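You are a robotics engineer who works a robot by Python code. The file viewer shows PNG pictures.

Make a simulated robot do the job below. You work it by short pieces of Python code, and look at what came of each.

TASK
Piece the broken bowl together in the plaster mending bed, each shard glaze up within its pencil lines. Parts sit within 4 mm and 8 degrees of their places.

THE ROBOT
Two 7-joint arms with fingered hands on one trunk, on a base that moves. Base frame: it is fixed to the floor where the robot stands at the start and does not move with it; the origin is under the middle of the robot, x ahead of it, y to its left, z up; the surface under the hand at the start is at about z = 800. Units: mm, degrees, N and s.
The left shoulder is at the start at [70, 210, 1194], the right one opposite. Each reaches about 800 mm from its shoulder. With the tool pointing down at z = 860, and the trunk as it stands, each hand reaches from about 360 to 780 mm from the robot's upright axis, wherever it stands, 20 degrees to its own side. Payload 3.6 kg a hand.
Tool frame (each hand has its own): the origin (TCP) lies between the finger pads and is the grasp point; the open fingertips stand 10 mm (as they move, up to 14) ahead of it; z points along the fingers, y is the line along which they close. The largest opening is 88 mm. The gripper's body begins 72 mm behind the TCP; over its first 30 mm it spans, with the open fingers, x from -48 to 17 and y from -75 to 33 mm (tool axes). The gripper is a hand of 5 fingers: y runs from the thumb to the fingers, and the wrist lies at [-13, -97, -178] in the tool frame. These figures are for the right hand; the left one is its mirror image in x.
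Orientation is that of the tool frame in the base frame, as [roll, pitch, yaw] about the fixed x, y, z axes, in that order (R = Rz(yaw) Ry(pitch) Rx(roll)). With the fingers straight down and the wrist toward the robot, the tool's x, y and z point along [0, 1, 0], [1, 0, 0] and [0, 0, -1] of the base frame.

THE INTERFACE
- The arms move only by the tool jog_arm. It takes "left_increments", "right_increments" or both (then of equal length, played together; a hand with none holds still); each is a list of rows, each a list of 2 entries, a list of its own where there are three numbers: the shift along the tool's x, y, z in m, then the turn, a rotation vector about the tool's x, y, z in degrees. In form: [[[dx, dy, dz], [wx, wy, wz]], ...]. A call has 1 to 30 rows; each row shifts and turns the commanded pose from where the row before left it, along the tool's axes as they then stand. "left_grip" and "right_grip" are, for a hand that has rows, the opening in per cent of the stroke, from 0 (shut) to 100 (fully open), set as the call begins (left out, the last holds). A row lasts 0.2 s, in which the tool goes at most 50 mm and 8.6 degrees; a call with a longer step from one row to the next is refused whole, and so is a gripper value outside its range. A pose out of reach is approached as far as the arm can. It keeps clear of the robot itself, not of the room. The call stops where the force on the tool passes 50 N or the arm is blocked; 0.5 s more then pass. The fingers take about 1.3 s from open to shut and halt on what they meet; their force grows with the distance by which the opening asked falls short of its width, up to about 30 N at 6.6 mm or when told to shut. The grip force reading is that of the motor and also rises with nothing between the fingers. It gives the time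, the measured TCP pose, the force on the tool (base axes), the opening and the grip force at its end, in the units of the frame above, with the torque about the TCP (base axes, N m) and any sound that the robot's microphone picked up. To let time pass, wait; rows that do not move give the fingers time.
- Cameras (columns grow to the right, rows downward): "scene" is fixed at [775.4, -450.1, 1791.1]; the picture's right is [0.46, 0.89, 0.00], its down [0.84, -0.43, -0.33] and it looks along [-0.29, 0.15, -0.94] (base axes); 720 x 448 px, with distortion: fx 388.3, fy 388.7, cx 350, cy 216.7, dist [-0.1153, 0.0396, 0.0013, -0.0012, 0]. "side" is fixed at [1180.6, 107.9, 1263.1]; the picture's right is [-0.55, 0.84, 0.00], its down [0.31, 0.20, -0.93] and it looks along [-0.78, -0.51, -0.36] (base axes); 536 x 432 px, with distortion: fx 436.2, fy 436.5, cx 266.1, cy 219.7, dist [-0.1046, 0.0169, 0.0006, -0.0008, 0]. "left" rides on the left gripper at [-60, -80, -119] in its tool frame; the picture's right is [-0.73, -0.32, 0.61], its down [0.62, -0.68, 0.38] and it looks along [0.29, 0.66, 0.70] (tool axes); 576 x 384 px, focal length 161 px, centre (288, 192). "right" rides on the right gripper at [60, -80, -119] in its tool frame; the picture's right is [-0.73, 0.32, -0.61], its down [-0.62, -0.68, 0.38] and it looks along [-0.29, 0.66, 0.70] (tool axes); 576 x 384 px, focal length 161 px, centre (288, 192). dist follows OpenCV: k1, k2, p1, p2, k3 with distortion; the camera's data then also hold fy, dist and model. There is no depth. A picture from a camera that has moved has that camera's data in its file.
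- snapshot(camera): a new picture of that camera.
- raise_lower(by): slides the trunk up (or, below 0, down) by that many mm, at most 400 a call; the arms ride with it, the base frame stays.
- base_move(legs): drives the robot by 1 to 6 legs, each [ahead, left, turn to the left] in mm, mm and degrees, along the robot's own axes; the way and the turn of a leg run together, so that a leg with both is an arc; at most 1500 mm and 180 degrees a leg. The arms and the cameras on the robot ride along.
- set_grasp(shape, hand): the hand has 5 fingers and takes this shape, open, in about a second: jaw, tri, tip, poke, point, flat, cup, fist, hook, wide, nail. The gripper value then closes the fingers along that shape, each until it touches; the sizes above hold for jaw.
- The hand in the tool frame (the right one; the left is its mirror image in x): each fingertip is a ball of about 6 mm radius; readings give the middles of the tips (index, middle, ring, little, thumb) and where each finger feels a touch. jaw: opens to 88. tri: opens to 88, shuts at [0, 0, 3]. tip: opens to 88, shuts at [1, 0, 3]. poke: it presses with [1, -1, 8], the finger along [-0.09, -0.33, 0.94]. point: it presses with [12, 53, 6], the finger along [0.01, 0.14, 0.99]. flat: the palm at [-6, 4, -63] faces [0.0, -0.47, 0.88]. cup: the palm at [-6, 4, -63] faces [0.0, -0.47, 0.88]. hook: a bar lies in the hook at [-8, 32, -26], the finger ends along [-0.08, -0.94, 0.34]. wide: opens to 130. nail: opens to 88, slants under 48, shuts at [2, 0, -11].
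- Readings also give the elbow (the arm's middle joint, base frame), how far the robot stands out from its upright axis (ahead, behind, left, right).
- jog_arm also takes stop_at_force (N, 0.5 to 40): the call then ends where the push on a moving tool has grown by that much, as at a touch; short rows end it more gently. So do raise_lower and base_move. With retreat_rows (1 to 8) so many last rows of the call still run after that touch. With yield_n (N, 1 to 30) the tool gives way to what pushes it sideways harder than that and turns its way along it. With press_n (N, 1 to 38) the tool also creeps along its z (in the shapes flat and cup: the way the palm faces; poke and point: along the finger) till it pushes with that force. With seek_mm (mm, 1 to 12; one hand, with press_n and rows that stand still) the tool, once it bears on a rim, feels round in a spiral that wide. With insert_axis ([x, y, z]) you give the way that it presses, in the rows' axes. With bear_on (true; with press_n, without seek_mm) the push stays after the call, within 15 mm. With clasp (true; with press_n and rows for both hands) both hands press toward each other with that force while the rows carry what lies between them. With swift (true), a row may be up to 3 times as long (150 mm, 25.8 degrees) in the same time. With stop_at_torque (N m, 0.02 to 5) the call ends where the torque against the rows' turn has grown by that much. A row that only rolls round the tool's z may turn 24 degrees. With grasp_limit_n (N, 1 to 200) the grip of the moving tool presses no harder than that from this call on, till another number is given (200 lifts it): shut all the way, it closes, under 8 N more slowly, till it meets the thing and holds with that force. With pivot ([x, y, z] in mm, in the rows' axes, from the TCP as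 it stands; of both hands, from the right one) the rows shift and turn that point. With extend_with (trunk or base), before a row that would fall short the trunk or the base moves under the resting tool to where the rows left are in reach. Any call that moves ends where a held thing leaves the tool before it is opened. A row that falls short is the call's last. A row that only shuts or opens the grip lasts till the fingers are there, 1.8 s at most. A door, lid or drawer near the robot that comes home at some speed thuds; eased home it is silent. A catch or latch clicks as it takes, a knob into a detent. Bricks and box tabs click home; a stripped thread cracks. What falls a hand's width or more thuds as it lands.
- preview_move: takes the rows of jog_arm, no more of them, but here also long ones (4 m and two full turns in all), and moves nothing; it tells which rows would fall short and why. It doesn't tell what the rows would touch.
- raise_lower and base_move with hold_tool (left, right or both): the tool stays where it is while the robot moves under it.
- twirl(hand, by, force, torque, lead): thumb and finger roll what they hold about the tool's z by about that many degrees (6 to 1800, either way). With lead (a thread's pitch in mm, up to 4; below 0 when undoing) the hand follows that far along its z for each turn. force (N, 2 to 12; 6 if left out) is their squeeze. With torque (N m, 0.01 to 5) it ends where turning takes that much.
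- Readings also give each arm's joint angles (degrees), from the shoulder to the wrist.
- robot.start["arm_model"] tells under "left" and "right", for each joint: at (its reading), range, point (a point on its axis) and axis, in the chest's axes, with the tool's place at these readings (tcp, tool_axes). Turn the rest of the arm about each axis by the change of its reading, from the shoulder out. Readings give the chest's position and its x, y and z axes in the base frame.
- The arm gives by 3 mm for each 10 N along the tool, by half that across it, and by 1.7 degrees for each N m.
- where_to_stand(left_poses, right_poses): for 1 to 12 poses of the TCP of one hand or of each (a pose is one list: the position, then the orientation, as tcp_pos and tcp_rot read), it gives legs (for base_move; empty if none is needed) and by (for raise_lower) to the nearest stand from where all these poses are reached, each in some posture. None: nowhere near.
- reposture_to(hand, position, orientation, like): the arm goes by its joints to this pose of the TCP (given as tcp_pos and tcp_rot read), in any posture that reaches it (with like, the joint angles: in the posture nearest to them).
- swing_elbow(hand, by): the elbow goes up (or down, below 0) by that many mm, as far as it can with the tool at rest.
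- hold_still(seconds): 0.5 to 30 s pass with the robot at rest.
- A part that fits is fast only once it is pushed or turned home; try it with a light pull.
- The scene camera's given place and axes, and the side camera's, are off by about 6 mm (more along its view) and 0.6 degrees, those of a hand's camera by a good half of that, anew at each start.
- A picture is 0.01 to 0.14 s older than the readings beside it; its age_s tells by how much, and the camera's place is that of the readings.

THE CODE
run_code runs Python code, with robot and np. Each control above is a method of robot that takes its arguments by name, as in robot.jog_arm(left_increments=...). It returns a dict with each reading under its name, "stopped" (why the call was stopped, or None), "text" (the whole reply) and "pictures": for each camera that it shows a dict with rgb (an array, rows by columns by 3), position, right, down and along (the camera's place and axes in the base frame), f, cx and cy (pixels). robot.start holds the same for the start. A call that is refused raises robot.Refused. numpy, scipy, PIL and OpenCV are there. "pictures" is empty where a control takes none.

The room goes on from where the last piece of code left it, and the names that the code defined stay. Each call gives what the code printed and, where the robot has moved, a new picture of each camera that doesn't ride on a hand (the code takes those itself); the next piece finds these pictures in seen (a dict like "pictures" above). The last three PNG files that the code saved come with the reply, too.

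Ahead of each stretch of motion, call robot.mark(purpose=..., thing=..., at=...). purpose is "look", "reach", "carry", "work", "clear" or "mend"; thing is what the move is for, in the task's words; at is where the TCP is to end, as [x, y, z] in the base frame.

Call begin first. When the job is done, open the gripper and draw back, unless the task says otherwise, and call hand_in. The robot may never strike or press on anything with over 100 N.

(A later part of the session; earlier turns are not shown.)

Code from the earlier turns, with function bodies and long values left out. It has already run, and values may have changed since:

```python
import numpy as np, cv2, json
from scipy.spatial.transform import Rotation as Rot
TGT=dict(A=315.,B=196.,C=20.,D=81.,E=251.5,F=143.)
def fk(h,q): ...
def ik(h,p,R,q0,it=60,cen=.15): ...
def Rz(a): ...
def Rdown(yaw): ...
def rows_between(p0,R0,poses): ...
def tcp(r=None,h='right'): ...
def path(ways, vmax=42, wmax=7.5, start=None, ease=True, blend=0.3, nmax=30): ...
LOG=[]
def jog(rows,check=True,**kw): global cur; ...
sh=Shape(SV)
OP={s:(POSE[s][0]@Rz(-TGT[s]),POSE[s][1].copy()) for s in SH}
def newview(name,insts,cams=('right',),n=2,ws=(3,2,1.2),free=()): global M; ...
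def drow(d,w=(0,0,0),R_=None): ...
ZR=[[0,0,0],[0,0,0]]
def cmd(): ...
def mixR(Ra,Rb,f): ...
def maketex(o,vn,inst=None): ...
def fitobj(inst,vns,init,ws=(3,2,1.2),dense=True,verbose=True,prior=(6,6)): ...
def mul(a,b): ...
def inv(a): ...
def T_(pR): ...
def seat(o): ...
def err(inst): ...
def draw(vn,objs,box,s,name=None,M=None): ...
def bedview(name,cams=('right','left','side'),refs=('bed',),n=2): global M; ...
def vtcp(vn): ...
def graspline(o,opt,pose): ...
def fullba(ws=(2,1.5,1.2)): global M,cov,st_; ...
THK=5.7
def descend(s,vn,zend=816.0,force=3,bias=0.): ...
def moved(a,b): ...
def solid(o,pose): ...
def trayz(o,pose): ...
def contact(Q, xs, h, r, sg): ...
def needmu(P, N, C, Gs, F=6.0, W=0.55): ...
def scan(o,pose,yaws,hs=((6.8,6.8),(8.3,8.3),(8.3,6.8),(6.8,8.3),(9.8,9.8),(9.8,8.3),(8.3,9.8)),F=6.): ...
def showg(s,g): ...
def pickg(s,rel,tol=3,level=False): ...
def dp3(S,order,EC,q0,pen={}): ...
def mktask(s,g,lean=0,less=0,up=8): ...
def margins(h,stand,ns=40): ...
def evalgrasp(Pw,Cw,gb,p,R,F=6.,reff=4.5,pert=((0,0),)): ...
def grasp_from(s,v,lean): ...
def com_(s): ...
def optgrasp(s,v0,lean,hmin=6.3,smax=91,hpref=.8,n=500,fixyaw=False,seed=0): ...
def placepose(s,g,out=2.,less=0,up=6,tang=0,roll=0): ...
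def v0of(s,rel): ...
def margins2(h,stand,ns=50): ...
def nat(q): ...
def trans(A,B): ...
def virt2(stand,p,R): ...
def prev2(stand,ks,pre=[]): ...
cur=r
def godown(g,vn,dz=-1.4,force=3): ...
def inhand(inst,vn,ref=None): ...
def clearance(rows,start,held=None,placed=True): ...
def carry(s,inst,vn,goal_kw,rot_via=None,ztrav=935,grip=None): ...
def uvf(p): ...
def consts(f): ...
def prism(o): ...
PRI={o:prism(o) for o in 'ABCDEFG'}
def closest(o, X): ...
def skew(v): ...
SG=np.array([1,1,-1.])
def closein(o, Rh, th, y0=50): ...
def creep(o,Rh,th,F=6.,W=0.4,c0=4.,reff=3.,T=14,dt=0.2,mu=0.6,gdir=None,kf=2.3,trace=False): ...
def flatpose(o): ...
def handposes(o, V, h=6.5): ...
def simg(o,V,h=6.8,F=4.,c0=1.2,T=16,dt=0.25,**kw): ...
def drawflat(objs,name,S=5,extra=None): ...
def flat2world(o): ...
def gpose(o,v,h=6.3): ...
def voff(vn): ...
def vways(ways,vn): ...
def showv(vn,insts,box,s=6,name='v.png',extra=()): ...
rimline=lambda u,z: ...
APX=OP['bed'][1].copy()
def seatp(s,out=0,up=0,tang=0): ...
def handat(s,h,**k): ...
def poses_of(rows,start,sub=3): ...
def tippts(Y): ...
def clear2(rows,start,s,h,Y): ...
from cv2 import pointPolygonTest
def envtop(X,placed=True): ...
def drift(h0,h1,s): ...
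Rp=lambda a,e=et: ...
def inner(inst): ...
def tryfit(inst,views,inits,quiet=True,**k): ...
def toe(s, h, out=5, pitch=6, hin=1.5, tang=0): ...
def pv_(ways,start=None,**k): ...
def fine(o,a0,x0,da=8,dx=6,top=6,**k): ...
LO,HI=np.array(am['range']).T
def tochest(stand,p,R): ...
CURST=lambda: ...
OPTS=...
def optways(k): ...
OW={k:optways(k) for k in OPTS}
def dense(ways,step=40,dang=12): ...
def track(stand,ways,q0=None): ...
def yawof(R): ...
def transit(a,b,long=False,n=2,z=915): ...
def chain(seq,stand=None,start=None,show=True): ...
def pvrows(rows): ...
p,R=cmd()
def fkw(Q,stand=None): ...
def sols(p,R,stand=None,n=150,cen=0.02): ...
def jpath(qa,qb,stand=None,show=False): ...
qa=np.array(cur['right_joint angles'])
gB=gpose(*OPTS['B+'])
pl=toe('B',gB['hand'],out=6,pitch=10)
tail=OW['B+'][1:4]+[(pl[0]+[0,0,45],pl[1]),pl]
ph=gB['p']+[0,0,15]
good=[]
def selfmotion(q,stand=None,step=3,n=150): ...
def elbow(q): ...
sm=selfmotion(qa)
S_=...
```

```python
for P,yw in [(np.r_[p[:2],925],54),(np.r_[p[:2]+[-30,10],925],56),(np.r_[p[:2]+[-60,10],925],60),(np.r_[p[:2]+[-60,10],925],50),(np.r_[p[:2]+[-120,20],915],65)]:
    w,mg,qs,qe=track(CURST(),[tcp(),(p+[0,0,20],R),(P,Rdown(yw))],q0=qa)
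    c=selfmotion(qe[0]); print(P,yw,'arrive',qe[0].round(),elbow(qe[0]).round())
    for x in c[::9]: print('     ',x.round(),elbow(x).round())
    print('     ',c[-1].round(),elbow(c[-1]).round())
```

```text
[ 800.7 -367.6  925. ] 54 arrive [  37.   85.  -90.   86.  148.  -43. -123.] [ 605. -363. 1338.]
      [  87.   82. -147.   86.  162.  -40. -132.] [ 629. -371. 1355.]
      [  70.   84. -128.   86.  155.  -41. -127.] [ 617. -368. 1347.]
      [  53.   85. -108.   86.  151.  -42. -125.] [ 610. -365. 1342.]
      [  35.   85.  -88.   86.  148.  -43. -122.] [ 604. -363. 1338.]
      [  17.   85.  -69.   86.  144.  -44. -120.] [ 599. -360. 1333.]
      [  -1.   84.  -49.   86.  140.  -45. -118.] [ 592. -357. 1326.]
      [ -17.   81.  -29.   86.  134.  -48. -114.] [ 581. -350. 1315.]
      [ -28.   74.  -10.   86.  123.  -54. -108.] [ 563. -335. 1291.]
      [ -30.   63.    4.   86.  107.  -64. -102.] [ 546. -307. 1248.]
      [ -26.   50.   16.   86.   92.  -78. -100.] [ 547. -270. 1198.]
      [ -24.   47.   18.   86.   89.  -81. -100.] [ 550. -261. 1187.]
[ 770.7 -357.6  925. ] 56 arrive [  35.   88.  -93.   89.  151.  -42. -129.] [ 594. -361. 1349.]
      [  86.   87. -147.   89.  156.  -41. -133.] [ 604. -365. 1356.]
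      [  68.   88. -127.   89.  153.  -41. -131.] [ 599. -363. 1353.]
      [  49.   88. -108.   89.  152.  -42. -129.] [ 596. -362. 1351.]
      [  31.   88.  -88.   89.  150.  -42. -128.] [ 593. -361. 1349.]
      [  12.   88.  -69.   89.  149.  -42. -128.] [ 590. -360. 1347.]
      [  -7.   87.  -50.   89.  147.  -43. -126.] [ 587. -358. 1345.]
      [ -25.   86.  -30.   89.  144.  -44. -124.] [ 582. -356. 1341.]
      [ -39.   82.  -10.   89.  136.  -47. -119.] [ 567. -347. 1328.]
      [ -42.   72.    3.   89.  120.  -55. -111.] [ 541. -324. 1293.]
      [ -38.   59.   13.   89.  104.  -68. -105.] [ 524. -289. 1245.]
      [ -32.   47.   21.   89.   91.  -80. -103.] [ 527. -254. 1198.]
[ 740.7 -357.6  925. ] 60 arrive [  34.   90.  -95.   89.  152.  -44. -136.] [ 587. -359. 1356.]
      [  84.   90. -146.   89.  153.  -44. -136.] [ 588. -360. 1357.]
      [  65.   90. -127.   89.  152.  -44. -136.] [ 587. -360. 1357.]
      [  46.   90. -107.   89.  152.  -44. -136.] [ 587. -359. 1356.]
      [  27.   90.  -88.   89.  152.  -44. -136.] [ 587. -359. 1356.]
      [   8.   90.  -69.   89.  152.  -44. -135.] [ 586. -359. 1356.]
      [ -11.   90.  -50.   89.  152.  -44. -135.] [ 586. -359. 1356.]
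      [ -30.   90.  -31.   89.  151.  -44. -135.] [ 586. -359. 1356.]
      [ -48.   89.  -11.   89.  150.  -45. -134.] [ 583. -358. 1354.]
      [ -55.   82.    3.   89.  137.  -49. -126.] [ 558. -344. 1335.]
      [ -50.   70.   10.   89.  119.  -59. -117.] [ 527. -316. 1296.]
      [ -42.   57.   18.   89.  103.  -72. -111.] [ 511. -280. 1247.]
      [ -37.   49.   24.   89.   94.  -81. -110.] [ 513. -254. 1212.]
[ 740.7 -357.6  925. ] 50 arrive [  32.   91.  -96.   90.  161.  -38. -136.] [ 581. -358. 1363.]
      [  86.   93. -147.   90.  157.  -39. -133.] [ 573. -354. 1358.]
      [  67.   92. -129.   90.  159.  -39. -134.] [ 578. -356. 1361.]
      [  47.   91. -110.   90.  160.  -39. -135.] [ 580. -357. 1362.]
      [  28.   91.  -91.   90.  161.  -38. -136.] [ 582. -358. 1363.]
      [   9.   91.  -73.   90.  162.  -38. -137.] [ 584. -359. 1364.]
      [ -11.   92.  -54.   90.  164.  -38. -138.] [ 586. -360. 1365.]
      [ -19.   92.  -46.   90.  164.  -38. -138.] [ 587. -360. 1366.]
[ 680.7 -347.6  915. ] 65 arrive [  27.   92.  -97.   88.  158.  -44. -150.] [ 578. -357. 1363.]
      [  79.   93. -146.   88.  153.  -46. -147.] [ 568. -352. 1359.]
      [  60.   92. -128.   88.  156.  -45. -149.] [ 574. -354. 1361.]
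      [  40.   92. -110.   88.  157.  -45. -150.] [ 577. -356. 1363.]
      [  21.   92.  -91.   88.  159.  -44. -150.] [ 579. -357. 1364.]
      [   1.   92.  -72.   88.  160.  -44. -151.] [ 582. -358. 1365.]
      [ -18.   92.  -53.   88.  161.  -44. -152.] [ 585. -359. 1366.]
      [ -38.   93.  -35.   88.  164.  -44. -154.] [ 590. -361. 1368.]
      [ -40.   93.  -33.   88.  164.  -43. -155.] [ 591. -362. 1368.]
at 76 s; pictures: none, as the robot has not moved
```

```python
p,R=cmd(); P1=np.array([806.,-370.,928.])
rows=path([(p+[0,0,22],R),(P1,Rdown(52))],start=cmd(),vmax=30,wmax=8,blend=0.5); print(len(rows),pvrows(rows))
robot.mark(purpose='clear',thing='shard with the red flower',at=[float(x) for x in P1])
jog(rows,right_grip=84)
robot.mark(purpose='reach',thing='shard with the blue flower',at=[float(x) for x in gB['p']])
cur=robot.swing_elbow(hand='right',by=-115); LOG.append(cur)
print(cur['time'],cur['stopped'],cur['right_joint angles'],cur['right_elbow'],cur['right_tcp_pos'],cur['right_tcp_rot'],cur['chest position'])
print(cur['text'][-300:])
```

```text
6 every row is in reach
t 77.8 stop None pos [805.2, -370.7, 928.0] rot [-179.9, -0.1, 142.5] F [-0.7, -0.4, 0.4] T [0.0, -0.01, 0.01] w 73.5 ff 0.1
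   tips [[8.2, 43.1, 3.2], [-7.4, 42.2, 3.2], [-0.2, -43.9, 2.6]] q [51.6, 85.4, -105.7, 86.9, 149.5, -41.5, -121.9] chest [711.9, 146.7, 1383.3]
    right joints allow a turn about the tool's z of [20.0, -130.0]
80.4 None [-28.9, 59.3, 8.2, 86.7, 102.7, -67.3, -99.7] [540.6, -297.0, 1232.5] [805.6, -370.7, 927.6] [-180.0, 0.2, 142.5] [711.7, 147.0, 1383.4]
9.7]
right_elbow: [540.6, -297.0, 1232.5]
trunk travel left (down, up): [-918.0, 22.0]
robot x, y, heading: [710.6, 149.4, -22.8]
stands out: [603.0, 267.0, 275.0, 599.0]
chest position: [711.7, 147.0, 1383.4]
chest axes: [[0.9202, -0.3914, -0.0022], [0.3914, 0.9202, 0.0018], [0.0013, -0.0025, 1.0]]
at 80 s; pictures: scene, side
```

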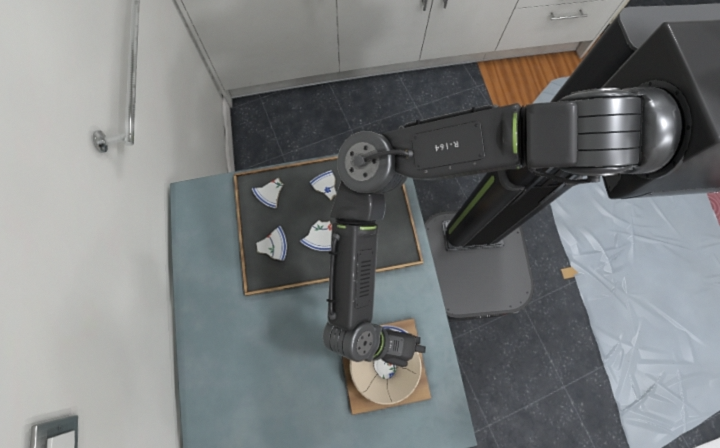

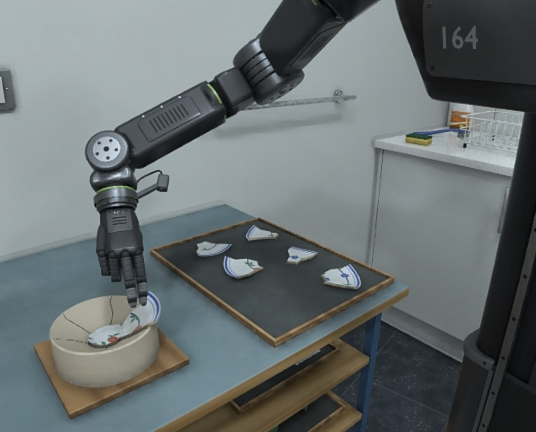

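```python
print(cmd(),tcp()); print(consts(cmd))
bedview('Fe',cams=('right','side'),refs=('bed',),n=3)
fitobj('F@b',['Fe_ri','Fe_si'],OP['F@b']); err('F@b'); inner('F@b')
OP['G@b0']=OP['G@b']
fitobj('G@b2',['Fe_ri','Fe_si'],OP['G@b2']); err('G@b2')
draw('Fe_ri',['bed','G@b2','F@b'],(160,170,360,340),5,name='v.png')
p,R=cmd(); ph=gB['p']+[0,0,15]
y1=yawof(R); d=(yawof(gB['R'])-y1+180)%360-180
for f1,f2 in [(0.35,0.75),(0.45,0.85),(0.55,0.9)]:
    W=[(np.r_[(p+(ph-p)*f)[:2],z_],Rdown(y1+d*g_)) for f,g_,z_ in ((0.33,f1,922),(0.7,f2,895))]+[(ph+[0,0,25],gB['R']),(ph,gB['R'])]
    rows=path(W,start=cmd(),vmax=44,wmax=8.3,blend=0.5)
    print(f1,f2,len(rows),pvrows(rows+rows_between(ph,gB['R'],tail))[:130])
```

```text
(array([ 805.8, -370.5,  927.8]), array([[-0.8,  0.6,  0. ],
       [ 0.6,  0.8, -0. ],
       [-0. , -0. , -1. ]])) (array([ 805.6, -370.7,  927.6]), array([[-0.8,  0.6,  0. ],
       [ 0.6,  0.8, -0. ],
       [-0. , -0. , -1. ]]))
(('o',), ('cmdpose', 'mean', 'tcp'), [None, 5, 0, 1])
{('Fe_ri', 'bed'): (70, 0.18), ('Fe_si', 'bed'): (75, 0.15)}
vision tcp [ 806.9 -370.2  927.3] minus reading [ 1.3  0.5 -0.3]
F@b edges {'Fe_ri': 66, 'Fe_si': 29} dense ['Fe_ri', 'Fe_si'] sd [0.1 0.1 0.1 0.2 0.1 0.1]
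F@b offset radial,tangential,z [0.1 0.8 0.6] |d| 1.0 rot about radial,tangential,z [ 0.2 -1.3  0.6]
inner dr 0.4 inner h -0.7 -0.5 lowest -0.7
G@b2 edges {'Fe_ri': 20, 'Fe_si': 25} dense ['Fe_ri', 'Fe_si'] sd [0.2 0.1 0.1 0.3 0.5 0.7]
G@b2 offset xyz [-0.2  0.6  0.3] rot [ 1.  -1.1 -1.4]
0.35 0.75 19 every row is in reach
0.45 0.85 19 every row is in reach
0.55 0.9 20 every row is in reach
at 80 s; pictures: scene, side, v.png
```

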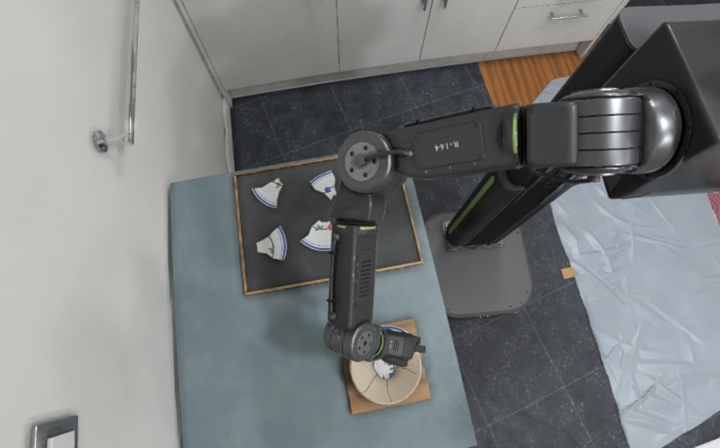

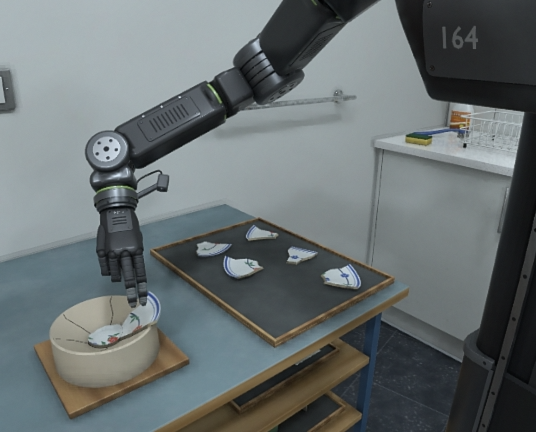

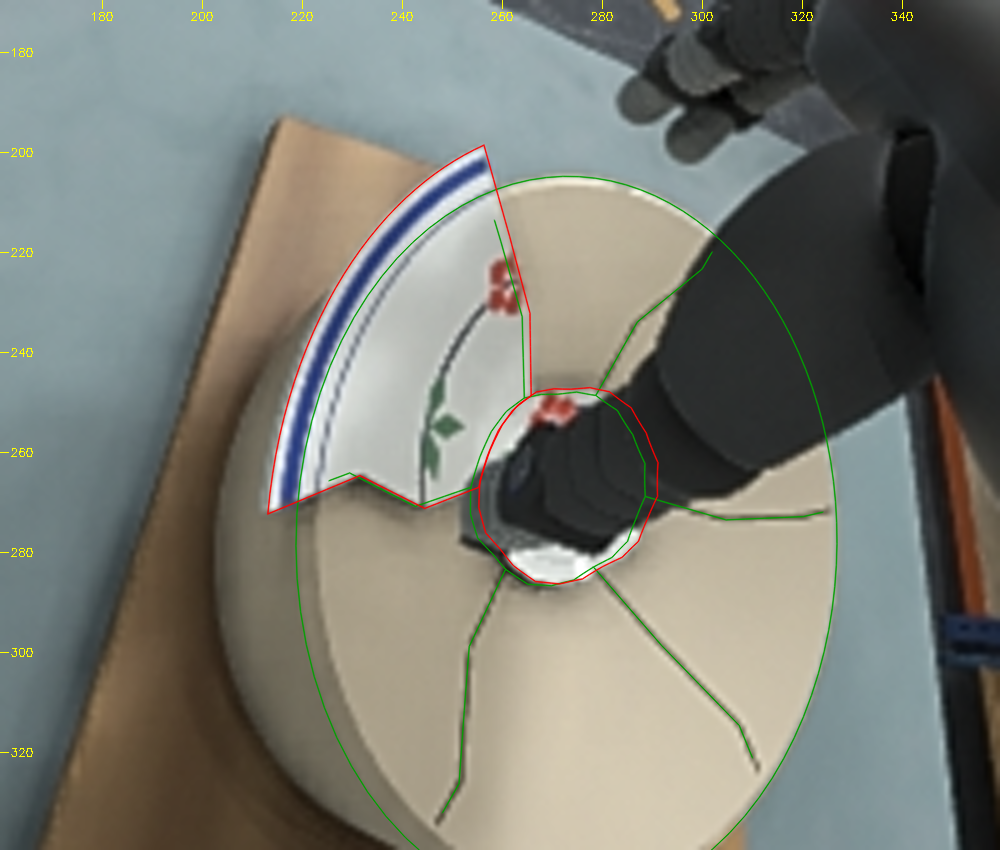

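```python
W=[(np.r_[(p+(ph-p)*f)[:2],z_],Rdown(y1+d*g_)) for f,g_,z_ in ((0.33,0.45,922),(0.7,0.85,895))]+[(ph+[0,0,25],gB['R']),(ph,gB['R'])]
rows=path(W,start=cmd(),vmax=44,wmax=8.3,blend=0.5)
jog(rows)
newview('Ba',['A','B','D','E','C'],cams=('right',))
showv('Ba_ri',['B'],(170,130,350,290),s=6)
```

```text
t 85.5 stop None pos [357.9, -326.8, 833.9] rot [-179.8, -0.1, 3.1] F [-0.1, -1.0, -0.2] T [0.01, 0.0, 0.0] w 73.5 ff 0.1
   tips [[8.2, 43.1, 3.2], [-7.4, 42.2, 3.2], [-0.2, -43.9, 2.6]] q [-47.9, 3.0, 69.1, 65.1, 88.6, -32.2, -55.1] chest [711.0, 148.9, 1383.1]
    right joints allow a turn about the tool's z of [10.0, -50.0]
{('Ba_ri', 'B'): (61, 0.14), ('Ba_ri', 'D'): (37, 0.13), ('Ba_ri', 'E'): (63, 0.18), ('Ba_ri', 'C'): (10, 0.75)}
vision tcp [ 358.1 -327.9  832.9] [-179.9    0.1    3. ] vs reading [ 0.2 -1.1 -1. ]
at 85 s; pictures: scene, side, v.png
```

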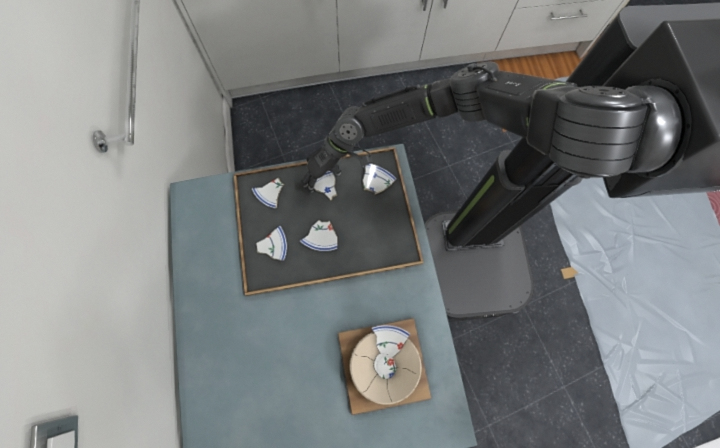

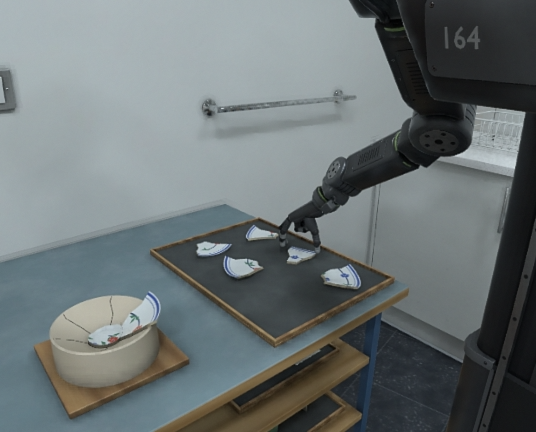

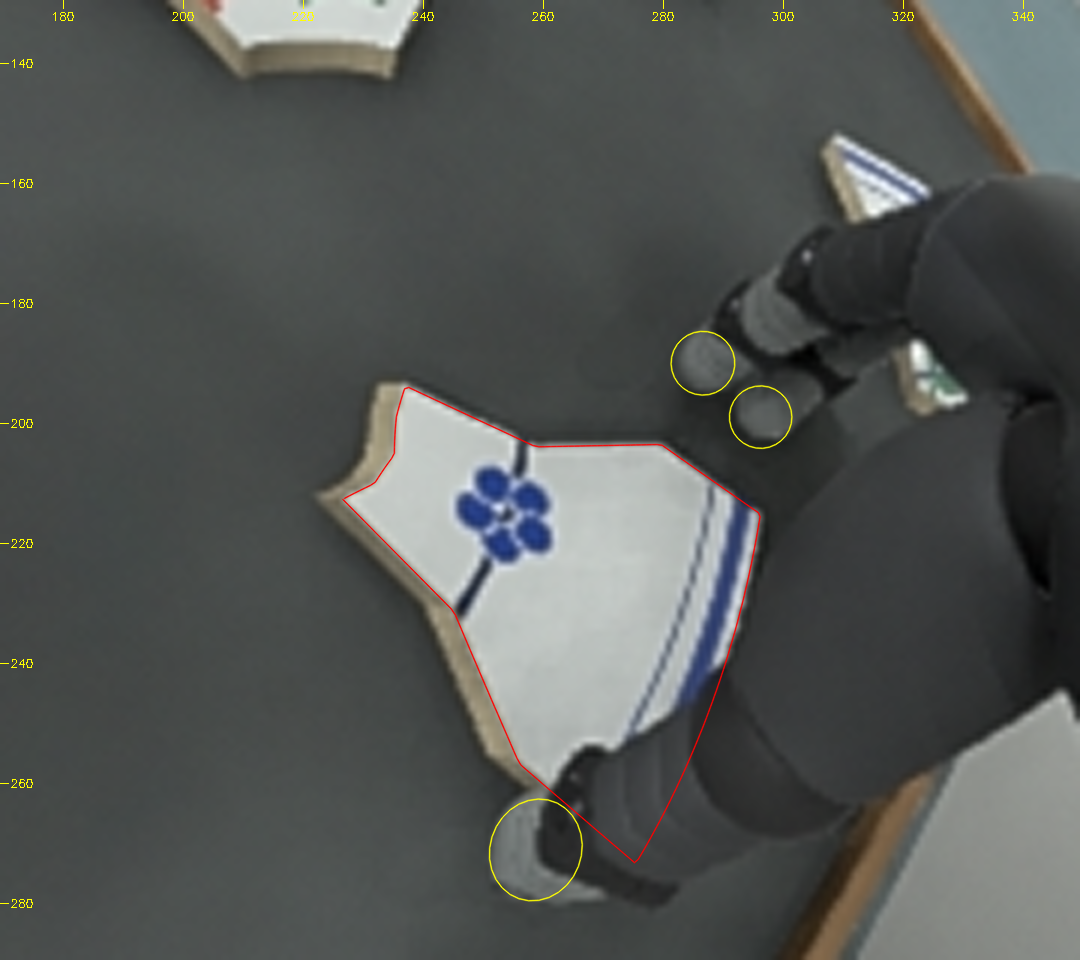

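```python
maketex('B','Ba_ri')
gB=gpose('B',[88,-5.5,0,0])
def descend(g,vn,z=817.0,dy=0.0):
    pv,Rv=vtcp(vn); P=g['p']+dy*g['R'][:,1]
    ways=[(np.r_[P[:2],z+11],g['R']),(np.r_[P[:2],z+6],g['R']),(np.r_[P[:2],z+2],g['R']),(np.r_[P[:2],z],g['R'])]
    jog(rows_between(*cmd(),vways(ways,vn)),stop_at_force=2.5)
descend(gB,'Ba_ri')
newview('Bb',['B','D','E'],cams=('right',))
print(gB['p'])
```

```text
t 86.7 stop None pos [356.6, -326.1, 816.7] rot [180.0, -0.4, 2.0] F [-0.2, 0.0, -1.2] T [0.02, 0.0, 0.02] w 73.5 ff 0.0
   tips [[8.2, 43.1, 3.2], [-7.4, 42.2, 3.2], [-0.2, -43.9, 2.6]] q [-45.1, 4.1, 70.4, 59.7, 91.1, -32.2, -60.2] chest [711.0, 148.8, 1383.1]
    right joints allow a turn about the tool's z of [10.0, -40.0]
{('Bb_ri', 'B'): (46, 0.11), ('Bb_ri', 'D'): (37, 0.13), ('Bb_ri', 'E'): (62, 0.23)}
vision tcp [ 356.7 -326.9  817.1] [180.   -0.3   2. ] vs reading [ 0.1 -0.8  0.4]
[ 356.4 -327.7  817.9]
at 87 s; pictures: scene, side
```

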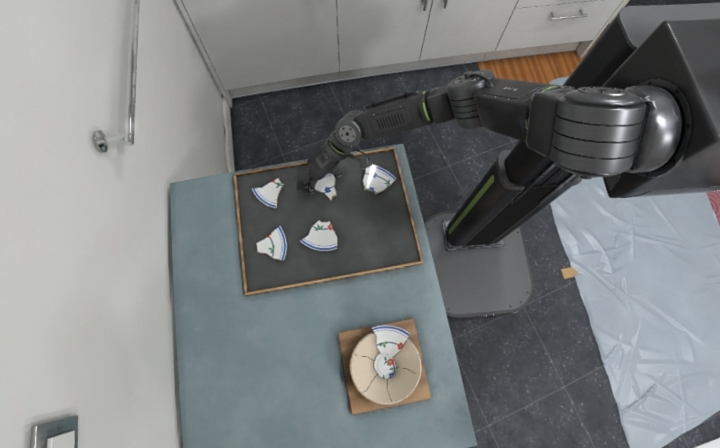

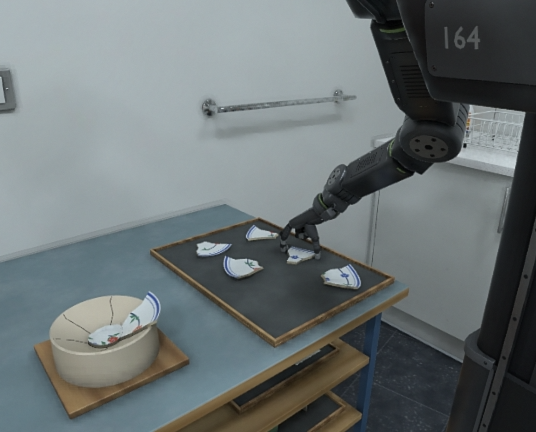

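```python
jog([drow([0,0,-0.6])]+[ZR]*2,right_grip=0,grasp_limit_n=3)
newview('Bc',['D','E'],cams=('right',))
fitobj('B@g',['Bc_ri'],OP['B']); moved('B','B@g')
hB=inhand('B@g','Bc_ri'); print(hB[0]@com_('B')+hB[1])
showv('Bc_ri',['B@g'],(170,130,350,290),s=6)
```

```text
t 88.1 stop None pos [356.3, -325.9, 816.3] rot [179.9, -0.4, 2.0] F [0.0, -1.3, 1.1] T [-0.03, 0.0, -0.01] w 58.6 ff 3.3
   tips [[6.5, 34.3, 2.3], [-7.2, 35.5, 3.3], [0.0, -38.0, 2.0]] q [-44.9, 4.2, 70.6, 59.5, 91.3, -32.2, -60.6] chest [711.1, 149.0, 1383.1]
    left_mean force [-0.28, -0.1, -0.01]
    right_mean force [0.26, -0.14, 1.19]
    right_touch [[7.2, 30.2, 2.6], [-9.7, 34.3, 7.8], None, None, [-1.9, -33.6, 3.0]]
    right joints allow a turn about the tool's z of [10.0, -40.0]
{('Bc_ri', 'D'): (33, 0.14), ('Bc_ri', 'E'): (63, 0.23)}
vision tcp [ 356.1 -326.4  817. ] [180.   -0.3   2. ] vs reading [-0.2 -0.5  0.7]
B@g edges {'Bc_ri': 50} dense ['Bc_ri'] sd [0.1 0.3 0.4 0.3 0.3 0.2]
moved (tool axes) [-0.7 -2.2 -0.6] turn [ 0.2 -0.2  0.5]
[ 5.  -1.3  4. ]
at 88 s; pictures: scene, side, v.png
```

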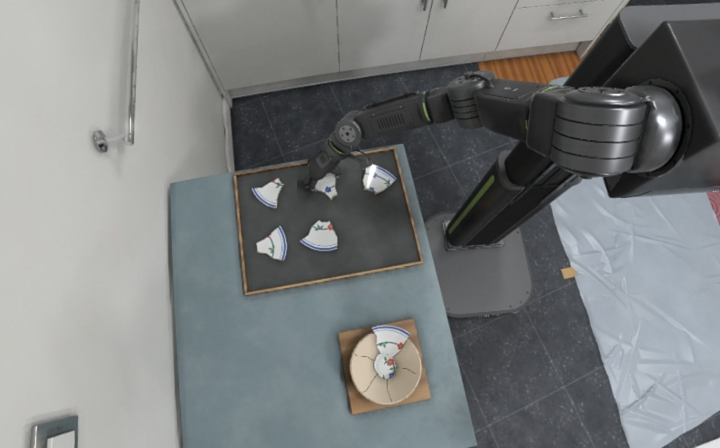

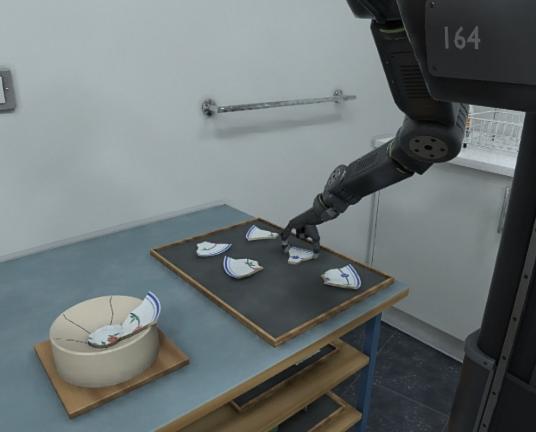

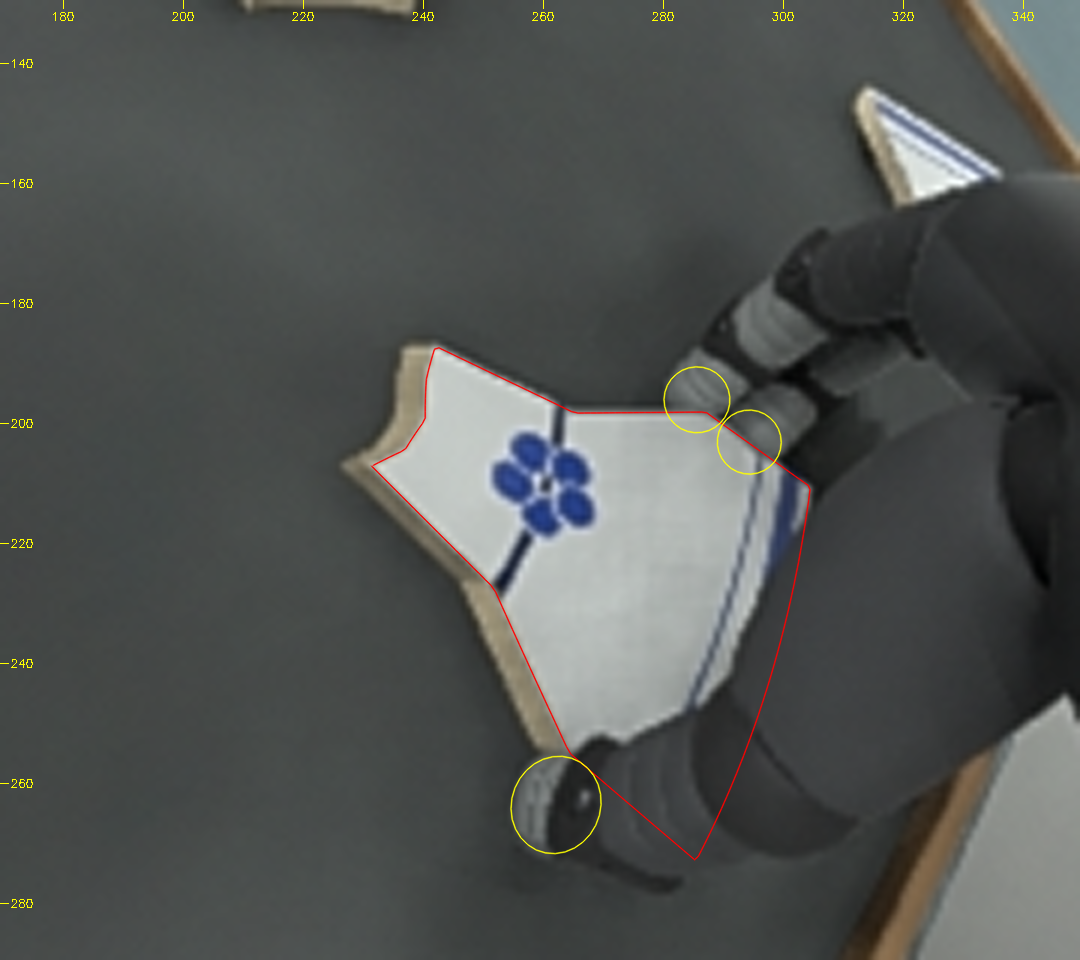

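```python
OP['G@b']=OP['G@b2']
def relpose(s,out=5,pitch=6,hin=1.5,tang=0,roll=0,yaw=0):
    Q=Rz(TGT[s]); r0=np.hypot(*PRI[s][:,:2].T); ci=(PRI[s]-[0,0,THK])[r0<30].mean(0)
    R0_,t0=seatp(s,out=out,up=hin,tang=tang); gen=Q[:,0]+[0,0,sh.tn]; gen/=np.linalg.norm(gen)
    Rr=Rz(yaw)@Rot.from_rotvec(-np.radians(pitch)*Q[:,1]).as_matrix()@Rot.from_rotvec(np.radians(roll)*gen).as_matrix()
    c=R0_@ci+t0; return (Rr@R0_,Rr@(t0-c)+c)
def handfor(P,h):
    R,t=mul(P,inv(h)); return t,R
def gapto(P,s,others):
    X=np.vstack([PRI[s][::3]-[0,0,THK*f] for f in (0,.25,.5,.75,1)])@P[0].T+P[1]; out={}
    for o in others:
        Rm,t=OP[o+'@b']; Xo=(X-t)@Rm; Q,d,H=closest(o,Xo)
        poly=PRI[o][::4,:2].astype(np.float32); k=np.where(d<8)[0]
        for i in k:
            if -0.0<H[i]<THK+3 and pointPolygonTest(poly,(float(Xo[i,0]),float(Xo[i,1])),False)>0 and Xo[i,2]<np.hypot(*Xo[i,:2])*sh.tn: d[i]=-d[i]
        out[o]=round(float(d.min()),1)
    return out
def rep(s,P,h,Y,others):
    p,R=handfor(P,h); X=tippts(Y)@R.T+p; tc=(X[:,2]-envtop(X)).reshape(3,-1).min(1)
    X=tippts(Y+SG*3)@R.T+p; tc2=(X[:,2]-envtop(X)).reshape(3,-1).min(1)
    B=(PRI[s]-[0,0,THK])@P[0].T+P[1]; r=np.hypot(*(B-APX)[:,:2].T); hh=B[:,2]-APX[2]-r*sh.tn; r0=np.hypot(*PRI[s][:,:2].T)
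    c=P[0]@com_(s)+P[1]-(seat(s)[1]+com_(s)); Q=Rz(TGT[s])
    print('tips',tc,'open',tc2,'low %.1f inner h %.1f..%.1f'%(hh[r<76].min(),hh[r0<30].min(),hh[r0<30].max()),'com',Q.T@c,'gaps',gapto(P,s,others))
YB=np.array([35,36,-38.])
for out,pitch,roll,hin in [(6,8,0,2),(6,10,0,2),(6,12,0,2),(6,8,-4,2),(6,8,-4,3),(7,9,-3,2.5),(8,9,-3,2.5)]:
    print(out,pitch,roll,hin,end=': '); rep('B',relpose('B',out,pitch,hin,1.0,roll),hB,YB,'GF')
```

```text
6 8 0 2: tips [ 2.5 67.1 -4.7] open [ 2.  67.2 -5.6] low 1.5 inner h 1.5..2.5 com [ 2.1  1.  10.4] gaps {'G': 4.3, 'F': 1.5}
6 10 0 2: tips [ 4.  68.5 -2.8] open [ 3.1 68.6 -3.8] low 1.4 inner h 1.4..2.6 com [ 1.1  1.  11.5] gaps {'G': 4.2, 'F': 1.4}
6 12 0 2: tips [ 5.4 13.9 -1. ] open [ 4.5 69.9 -2. ] low 1.3 inner h 1.3..2.6 com [-0.   1.  12.6] gaps {'G': 4.2, 'F': 1.5}
6 8 -4 2: tips [ 0.  65.1 -1.6] open [-0.1 65.  -2.3] low 0.7 inner h 0.7..3.5 com [ 2.1  1.2 10.4] gaps {'G': 3.9, 'F': 1.6}
6 8 -4 3: tips [ 1.  66.1 -0.6] open [ 0.9 66.  -1.3] low 1.7 inner h 1.7..4.5 com [ 2.1  1.2 11.4] gaps {'G': 4.1, 'F': 1.8}
7 9 -3 2.5: tips [ 2.2 67.4 -0.9] open [ 2.1 67.4 -1.6] low 1.4 inner h 1.4..3.8 com [ 2.6  1.2 12.1] gaps {'G': 5.0, 'F': 1.9}
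8 9 -3 2.5: tips [ 2.8 68.1 -0.8] open [ 2.7 68.  -1.6] low 1.4 inner h 1.4..3.8 com [ 3.6  1.2 12.7] gaps {'G': 6.0, 'F': 2.1}
at 88 s; pictures: none, as the robot has not moved
```

```python
def plancarry(s,h,vn,Pf,Y,side=0,zmid=880,out3=45,up3=48,f2=0.55,f3=0.95,hov=(3,10),yawdir=None):
    pv,Rv=vtcp(vn); pf,Rf=handfor(Pf,h); Q=Rz(TGT[s])
    pg=pf+hov[0]*Q[:,0]+[0,0,hov[1]]; p3=pf+out3*Q[:,0]+side*Q[:,1]+[0,0,up3]
    ways=[(pv+[0,0,22],Rv),(np.r_[(pv*0.5+p3*0.5)[:2],zmid],mixR(Rv,Rf,f2)),(p3,mixR(Rv,Rf,f3)),(pg,Rf)]
    rows=path(vways(ways,vn),start=cmd(),vmax=46,wmax=8.3,blend=0.5); print(len(rows),'rows; hover',pg)
    clear2(rows,(pv,Rv),s,h,Y); print(pvrows(rows+[drow(pf-pg,R_=Rf)]))
    return rows
PB=relpose('B',8,9.5,2.5,1.3,-2.5); rep('B',PB,hB,YB,'GF')
rows=plancarry('B',hB,'Bc_ri',PB,YB,side=8,out3=40,up3=42)
```

```text
tips [ 3.3 68.7 -0.6] open [ 3.2 68.6 -1.4] low 1.4 inner h 1.4..3.8 com [ 3.3  1.4 12.9] gaps {'G': 5.9, 'F': 2.4}
12 rows; hover [ 778.6 -431.4  897.7]
shard clearance [ 6.3 21.  29.7 34.3 38.8 43.9 50.2 57.5 61.3 65.9  9.4  8.7]
tip clearance [ 4.6 21.1 33.2 41.3 49.3 57.6 66.6 76.1 85.7 93.7 81.5  6.8]
every row is in reach
at 88 s; pictures: scene, side
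```

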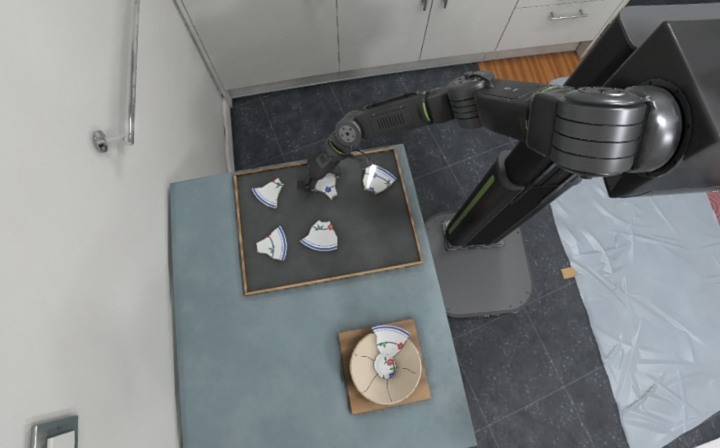

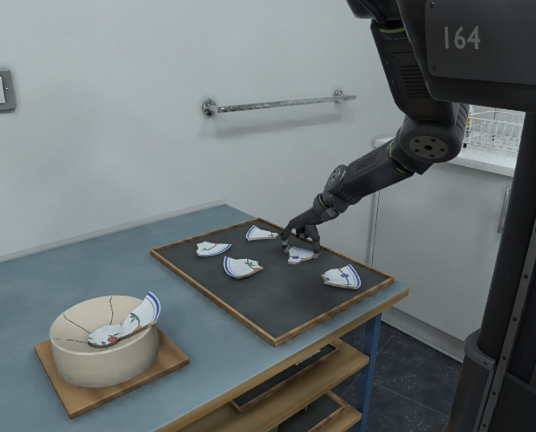

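```python
rows=plancarry('B',hB,'Bc_ri',PB,YB,side=6,out3=28,up3=52,hov=(3,12),zmid=888)
robot.mark(purpose='carry',thing='shard with the blue flower',at=[float(x) for x in handfor(PB,hB)[0]])
jog(rows)
bedview('Bd',cams=('right','side'),refs=('bed','F@b'))
fitobj('B@h',['Bd_ri','Bd_si'],mul(T_(vtcp('Bd_ri')),hB))
hB2=inhand('B@h','Bd_ri'); drift(hB,hB2,'B'); err('B@h'); rep('B',OP['B@h'],hB2,YB,'GF')
draw('Bd_ri',['bed','G@b','F@b','B@h'],(130,130,370,330),5,name='v.png')
```

```text
12 rows; hover [ 778.6 -431.4  899.7]
shard clearance [ 6.5 21.9 32.1 38.2 44.3 50.6 57.7 65.4 69.6 23.2 19.5 10.7]
tip clearance [ 4.7 21.9 35.5 45.  54.5 64.1 73.9 83.8 93.7 99.8 87.8  8.8]
every row is in reach
t 91.1 stop None pos [780.6, -433.1, 897.8] rot [-179.0, 40.6, 14.5] F [0.3, 0.1, -0.2] T [-0.01, 0.04, 0.0] w 58.1 ff 2.7
   tips [[6.5, 34.3, 2.3], [-7.2, 35.5, 3.3], [0.0, -38.0, 2.0]] q [-7.9, 5.3, 23.8, 94.0, -42.9, -74.5, 23.5] chest [711.2, 148.0, 1382.7]
    right_touch [[5.5, 30.4, 2.9], [-8.4, 31.0, 3.1], None, None, [-0.8, -32.8, 3.4]]
    right joints allow a turn about the tool's z of [80.0, -130.0]
{('Bd_ri', 'bed'): (67, 0.24), ('Bd_ri', 'F@b'): (71, 0.22), ('Bd_si', 'bed'): (56, 0.19), ('Bd_si', 'F@b'): (27, 0.14)}
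vision tcp [ 780.1 -432.6  898.2] minus reading [-0.5  0.5  0.4]
B@h edges {'Bd_ri': 45, 'Bd_si': 14} dense ['Bd_ri', 'Bd_si'] sd [0.2 0.3 0.2 0.2 0.3 0.3]
drift [0.2 0.1 1.1] [-0.2 -0.5  0.2]
B@h offset radial,tangential,z [ 5.7  3.1 22. ] |d| 22.9 rot about radial,tangential,z [ -1.9 -10.3  -1.3]
tips [13.7 79.1  9.4] open [13.7 79.1  8.6] low 8.7 inner h 8.7..11.5 com [ 5.8  3.  22.6] gaps {'G': 13.4, 'F': 6.9}
at 91 s; pictures: scene, side, v.png
```

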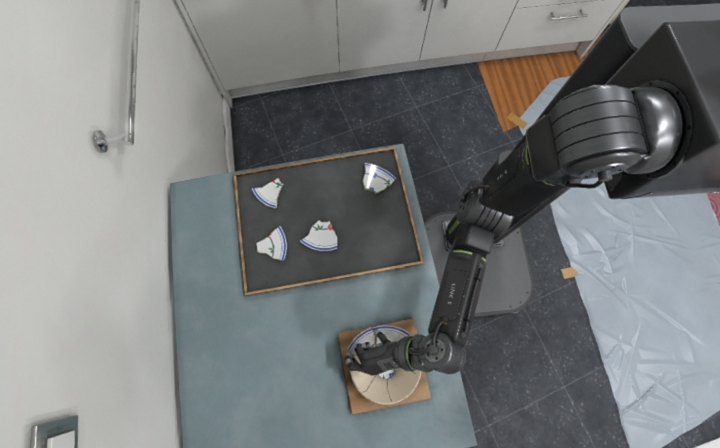

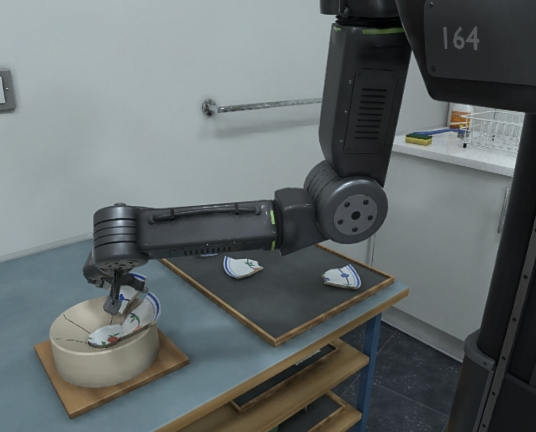

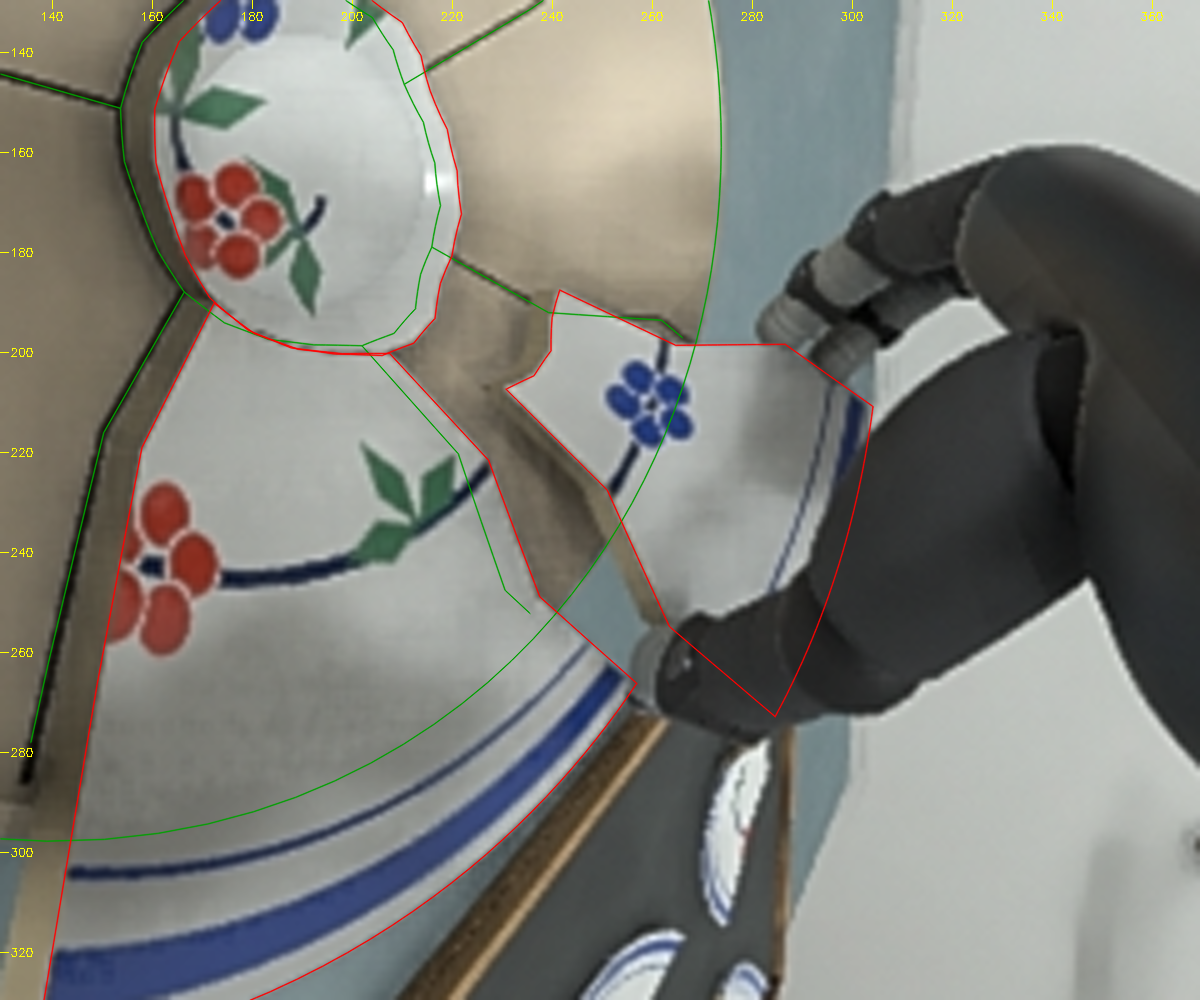

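```python
def lower(s,P,h,vn,steps=(5,1.5,0),force=3):
    pf,Rf=handfor(P,h); er=Rz(TGT[s])[:,0]
    ways=[(pf+[0,0,z]+0.25*z*er,Rf) for z in steps]
    jog(rows_between(*cmd(),vways(ways,vn)),stop_at_force=force)
def look(name,s,h,Y,refs,others,inst=None):
    inst=inst or s+'@'+name
    bedview(name,cams=('right','side'),refs=refs)
    fitobj(inst,[name+'_ri',name+'_si'],mul(T_(vtcp(name+'_ri')),h))
    h2=inhand(inst,name+'_ri'); drift(h,h2,s); err(inst); rep(s,OP[inst],h2,Y,others); return h2
lower('B',PB,hB2,'Bd_ri')
hB3=look('Be','B',hB2,YB,('bed','F@b'),'GF')
```

```text
t 92.8 stop None pos [781.5, -429.3, 887.8] rot [-178.7, 39.9, 14.0] F [0.4, -0.3, 0.2] T [-0.02, -0.02, 0.0] w 57.6 ff 3.2
   tips [[8.3, 34.3, 3.5], [-7.8, 36.1, 3.1], [0.0, -38.0, 2.0]] q [-7.7, 4.9, 23.9, 92.5, -42.9, -73.5, 25.0] chest [711.7, 147.9, 1382.7]
    right_touch [[6.1, 29.8, 4.1], [-7.3, 31.0, 3.0], None, None, [-1.0, -33.1, 3.1]]
    right joints allow a turn about the tool's z of [80.0, -130.0]
{('Be_ri', 'bed'): (64, 0.27), ('Be_ri', 'F@b'): (64, 0.24), ('Be_si', 'bed'): (54, 0.15), ('Be_si', 'F@b'): (21, 0.13)}
vision tcp [ 781.2 -429.9  888.6] minus reading [-0.3 -0.6  0.8]
B@Be edges {'Be_ri': 45, 'Be_si': 15} dense ['Be_ri', 'Be_si'] sd [0.3 0.3 0.2 0.2 0.3 0.4]
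drift [-0.5  0.2  0.3] [ 0.5 -1.3  0.7]
B@Be offset radial,tangential,z [ 4.4  1.1 12.4] |d| 13.2 rot about radial,tangential,z [ -2.2 -10.7  -2.7]
tips [ 4.  69.2  0.3] open [ 3.9 69.2 -0.5] low -0.4 inner h -0.4..2.3 com [ 4.5  0.9 13. ] gaps {'G': 7.1, 'F': 2.4}
at 93 s; pictures: scene, side
```

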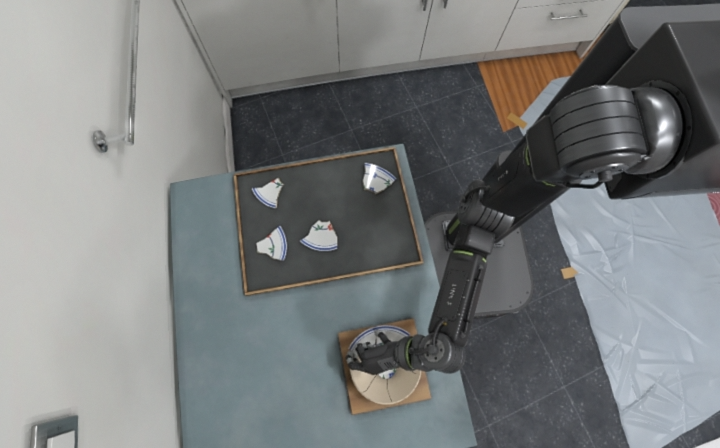

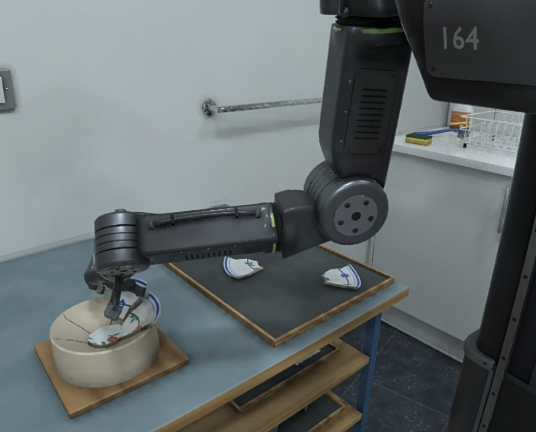

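```python
robot.mark(purpose='clear',thing='shard with the blue flower',at=[float(x) for x in tcp()[0]])
jog([ZR,ZR],right_grip=76)
bedview('Bf',cams=('right','side'),refs=('bed',))
tryfit('B@b',['Bf_ri','Bf_si'],[seatp('B',out=o_,tang=t_) for o_ in (0,3,6) for t_ in (0,2)]); inner('B@b')
fitobj('F@b2',['Bf_ri','Bf_si'],OP['F@b']); err('F@b2')
fitobj('G@b2',['Bf_ri','Bf_si'],OP['G@b']); err('G@b2')
draw('Bf_ri',['bed','G@b2','F@b2','B@b'],(110,110,350,330),5,name='v.png')
```

```text
t 94.1 stop None pos [781.4, -429.2, 887.9] rot [-178.7, 39.9, 14.0] F [-0.1, -0.2, 0.1] T [-0.01, 0.04, 0.01] w 63.8 ff 0.0
   tips [[7.6, 39.8, 2.8], [-7.1, 39.0, 3.0], [-0.1, -39.9, 2.8]] q [-7.7, 4.9, 23.9, 92.5, -42.9, -73.5, 25.0] chest [711.6, 147.9, 1382.7]
    left_mean force [-0.22, 0.05, 0.26]
    right_mean force [-0.05, -0.05, 0.0]
    right joints allow a turn about the tool's z of [80.0, -130.0]
{('Bf_ri', 'bed'): (54, 0.24), ('Bf_si', 'bed'): (58, 0.17)}
vision tcp [ 780.7 -429.8  888.2] minus reading [-0.7 -0.6  0.3]
B@b edges {'Bf_ri': 62, 'Bf_si': 10} dense ['Bf_ri', 'Bf_si'] sd [0.2 0.3 0.2 0.2 0.3 0.3]
B@b offset radial,tangential,z [ 0.5  1.1 -0.9] |d| 1.5 rot about radial,tangential,z [-0.7 -0.9  0.7]
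inner dr 0.8 inner h -2.1 -1.8 lowest -2.1
F@b2 edges {'Bf_ri': 54, 'Bf_si': 13} dense ['Bf_ri', 'Bf_si'] sd [0.1 0.  0.1 0.1 0.1 0.1]
F@b2 offset radial,tangential,z [ 0.  -0.5  0.7] |d| 0.8 rot about radial,tangential,z [-1.5  0.2 -1.4]
G@b2 edges {'Bf_ri': 32, 'Bf_si': 21} dense ['Bf_ri', 'Bf_si'] sd [0.1 0.1 0.2 0.2 0.3 0.2]
G@b2 offset xyz [-0.1  0.5  0. ] rot [ 0.8  0.1 -2.3]
at 94 s; pictures: scene, side, v.png
```

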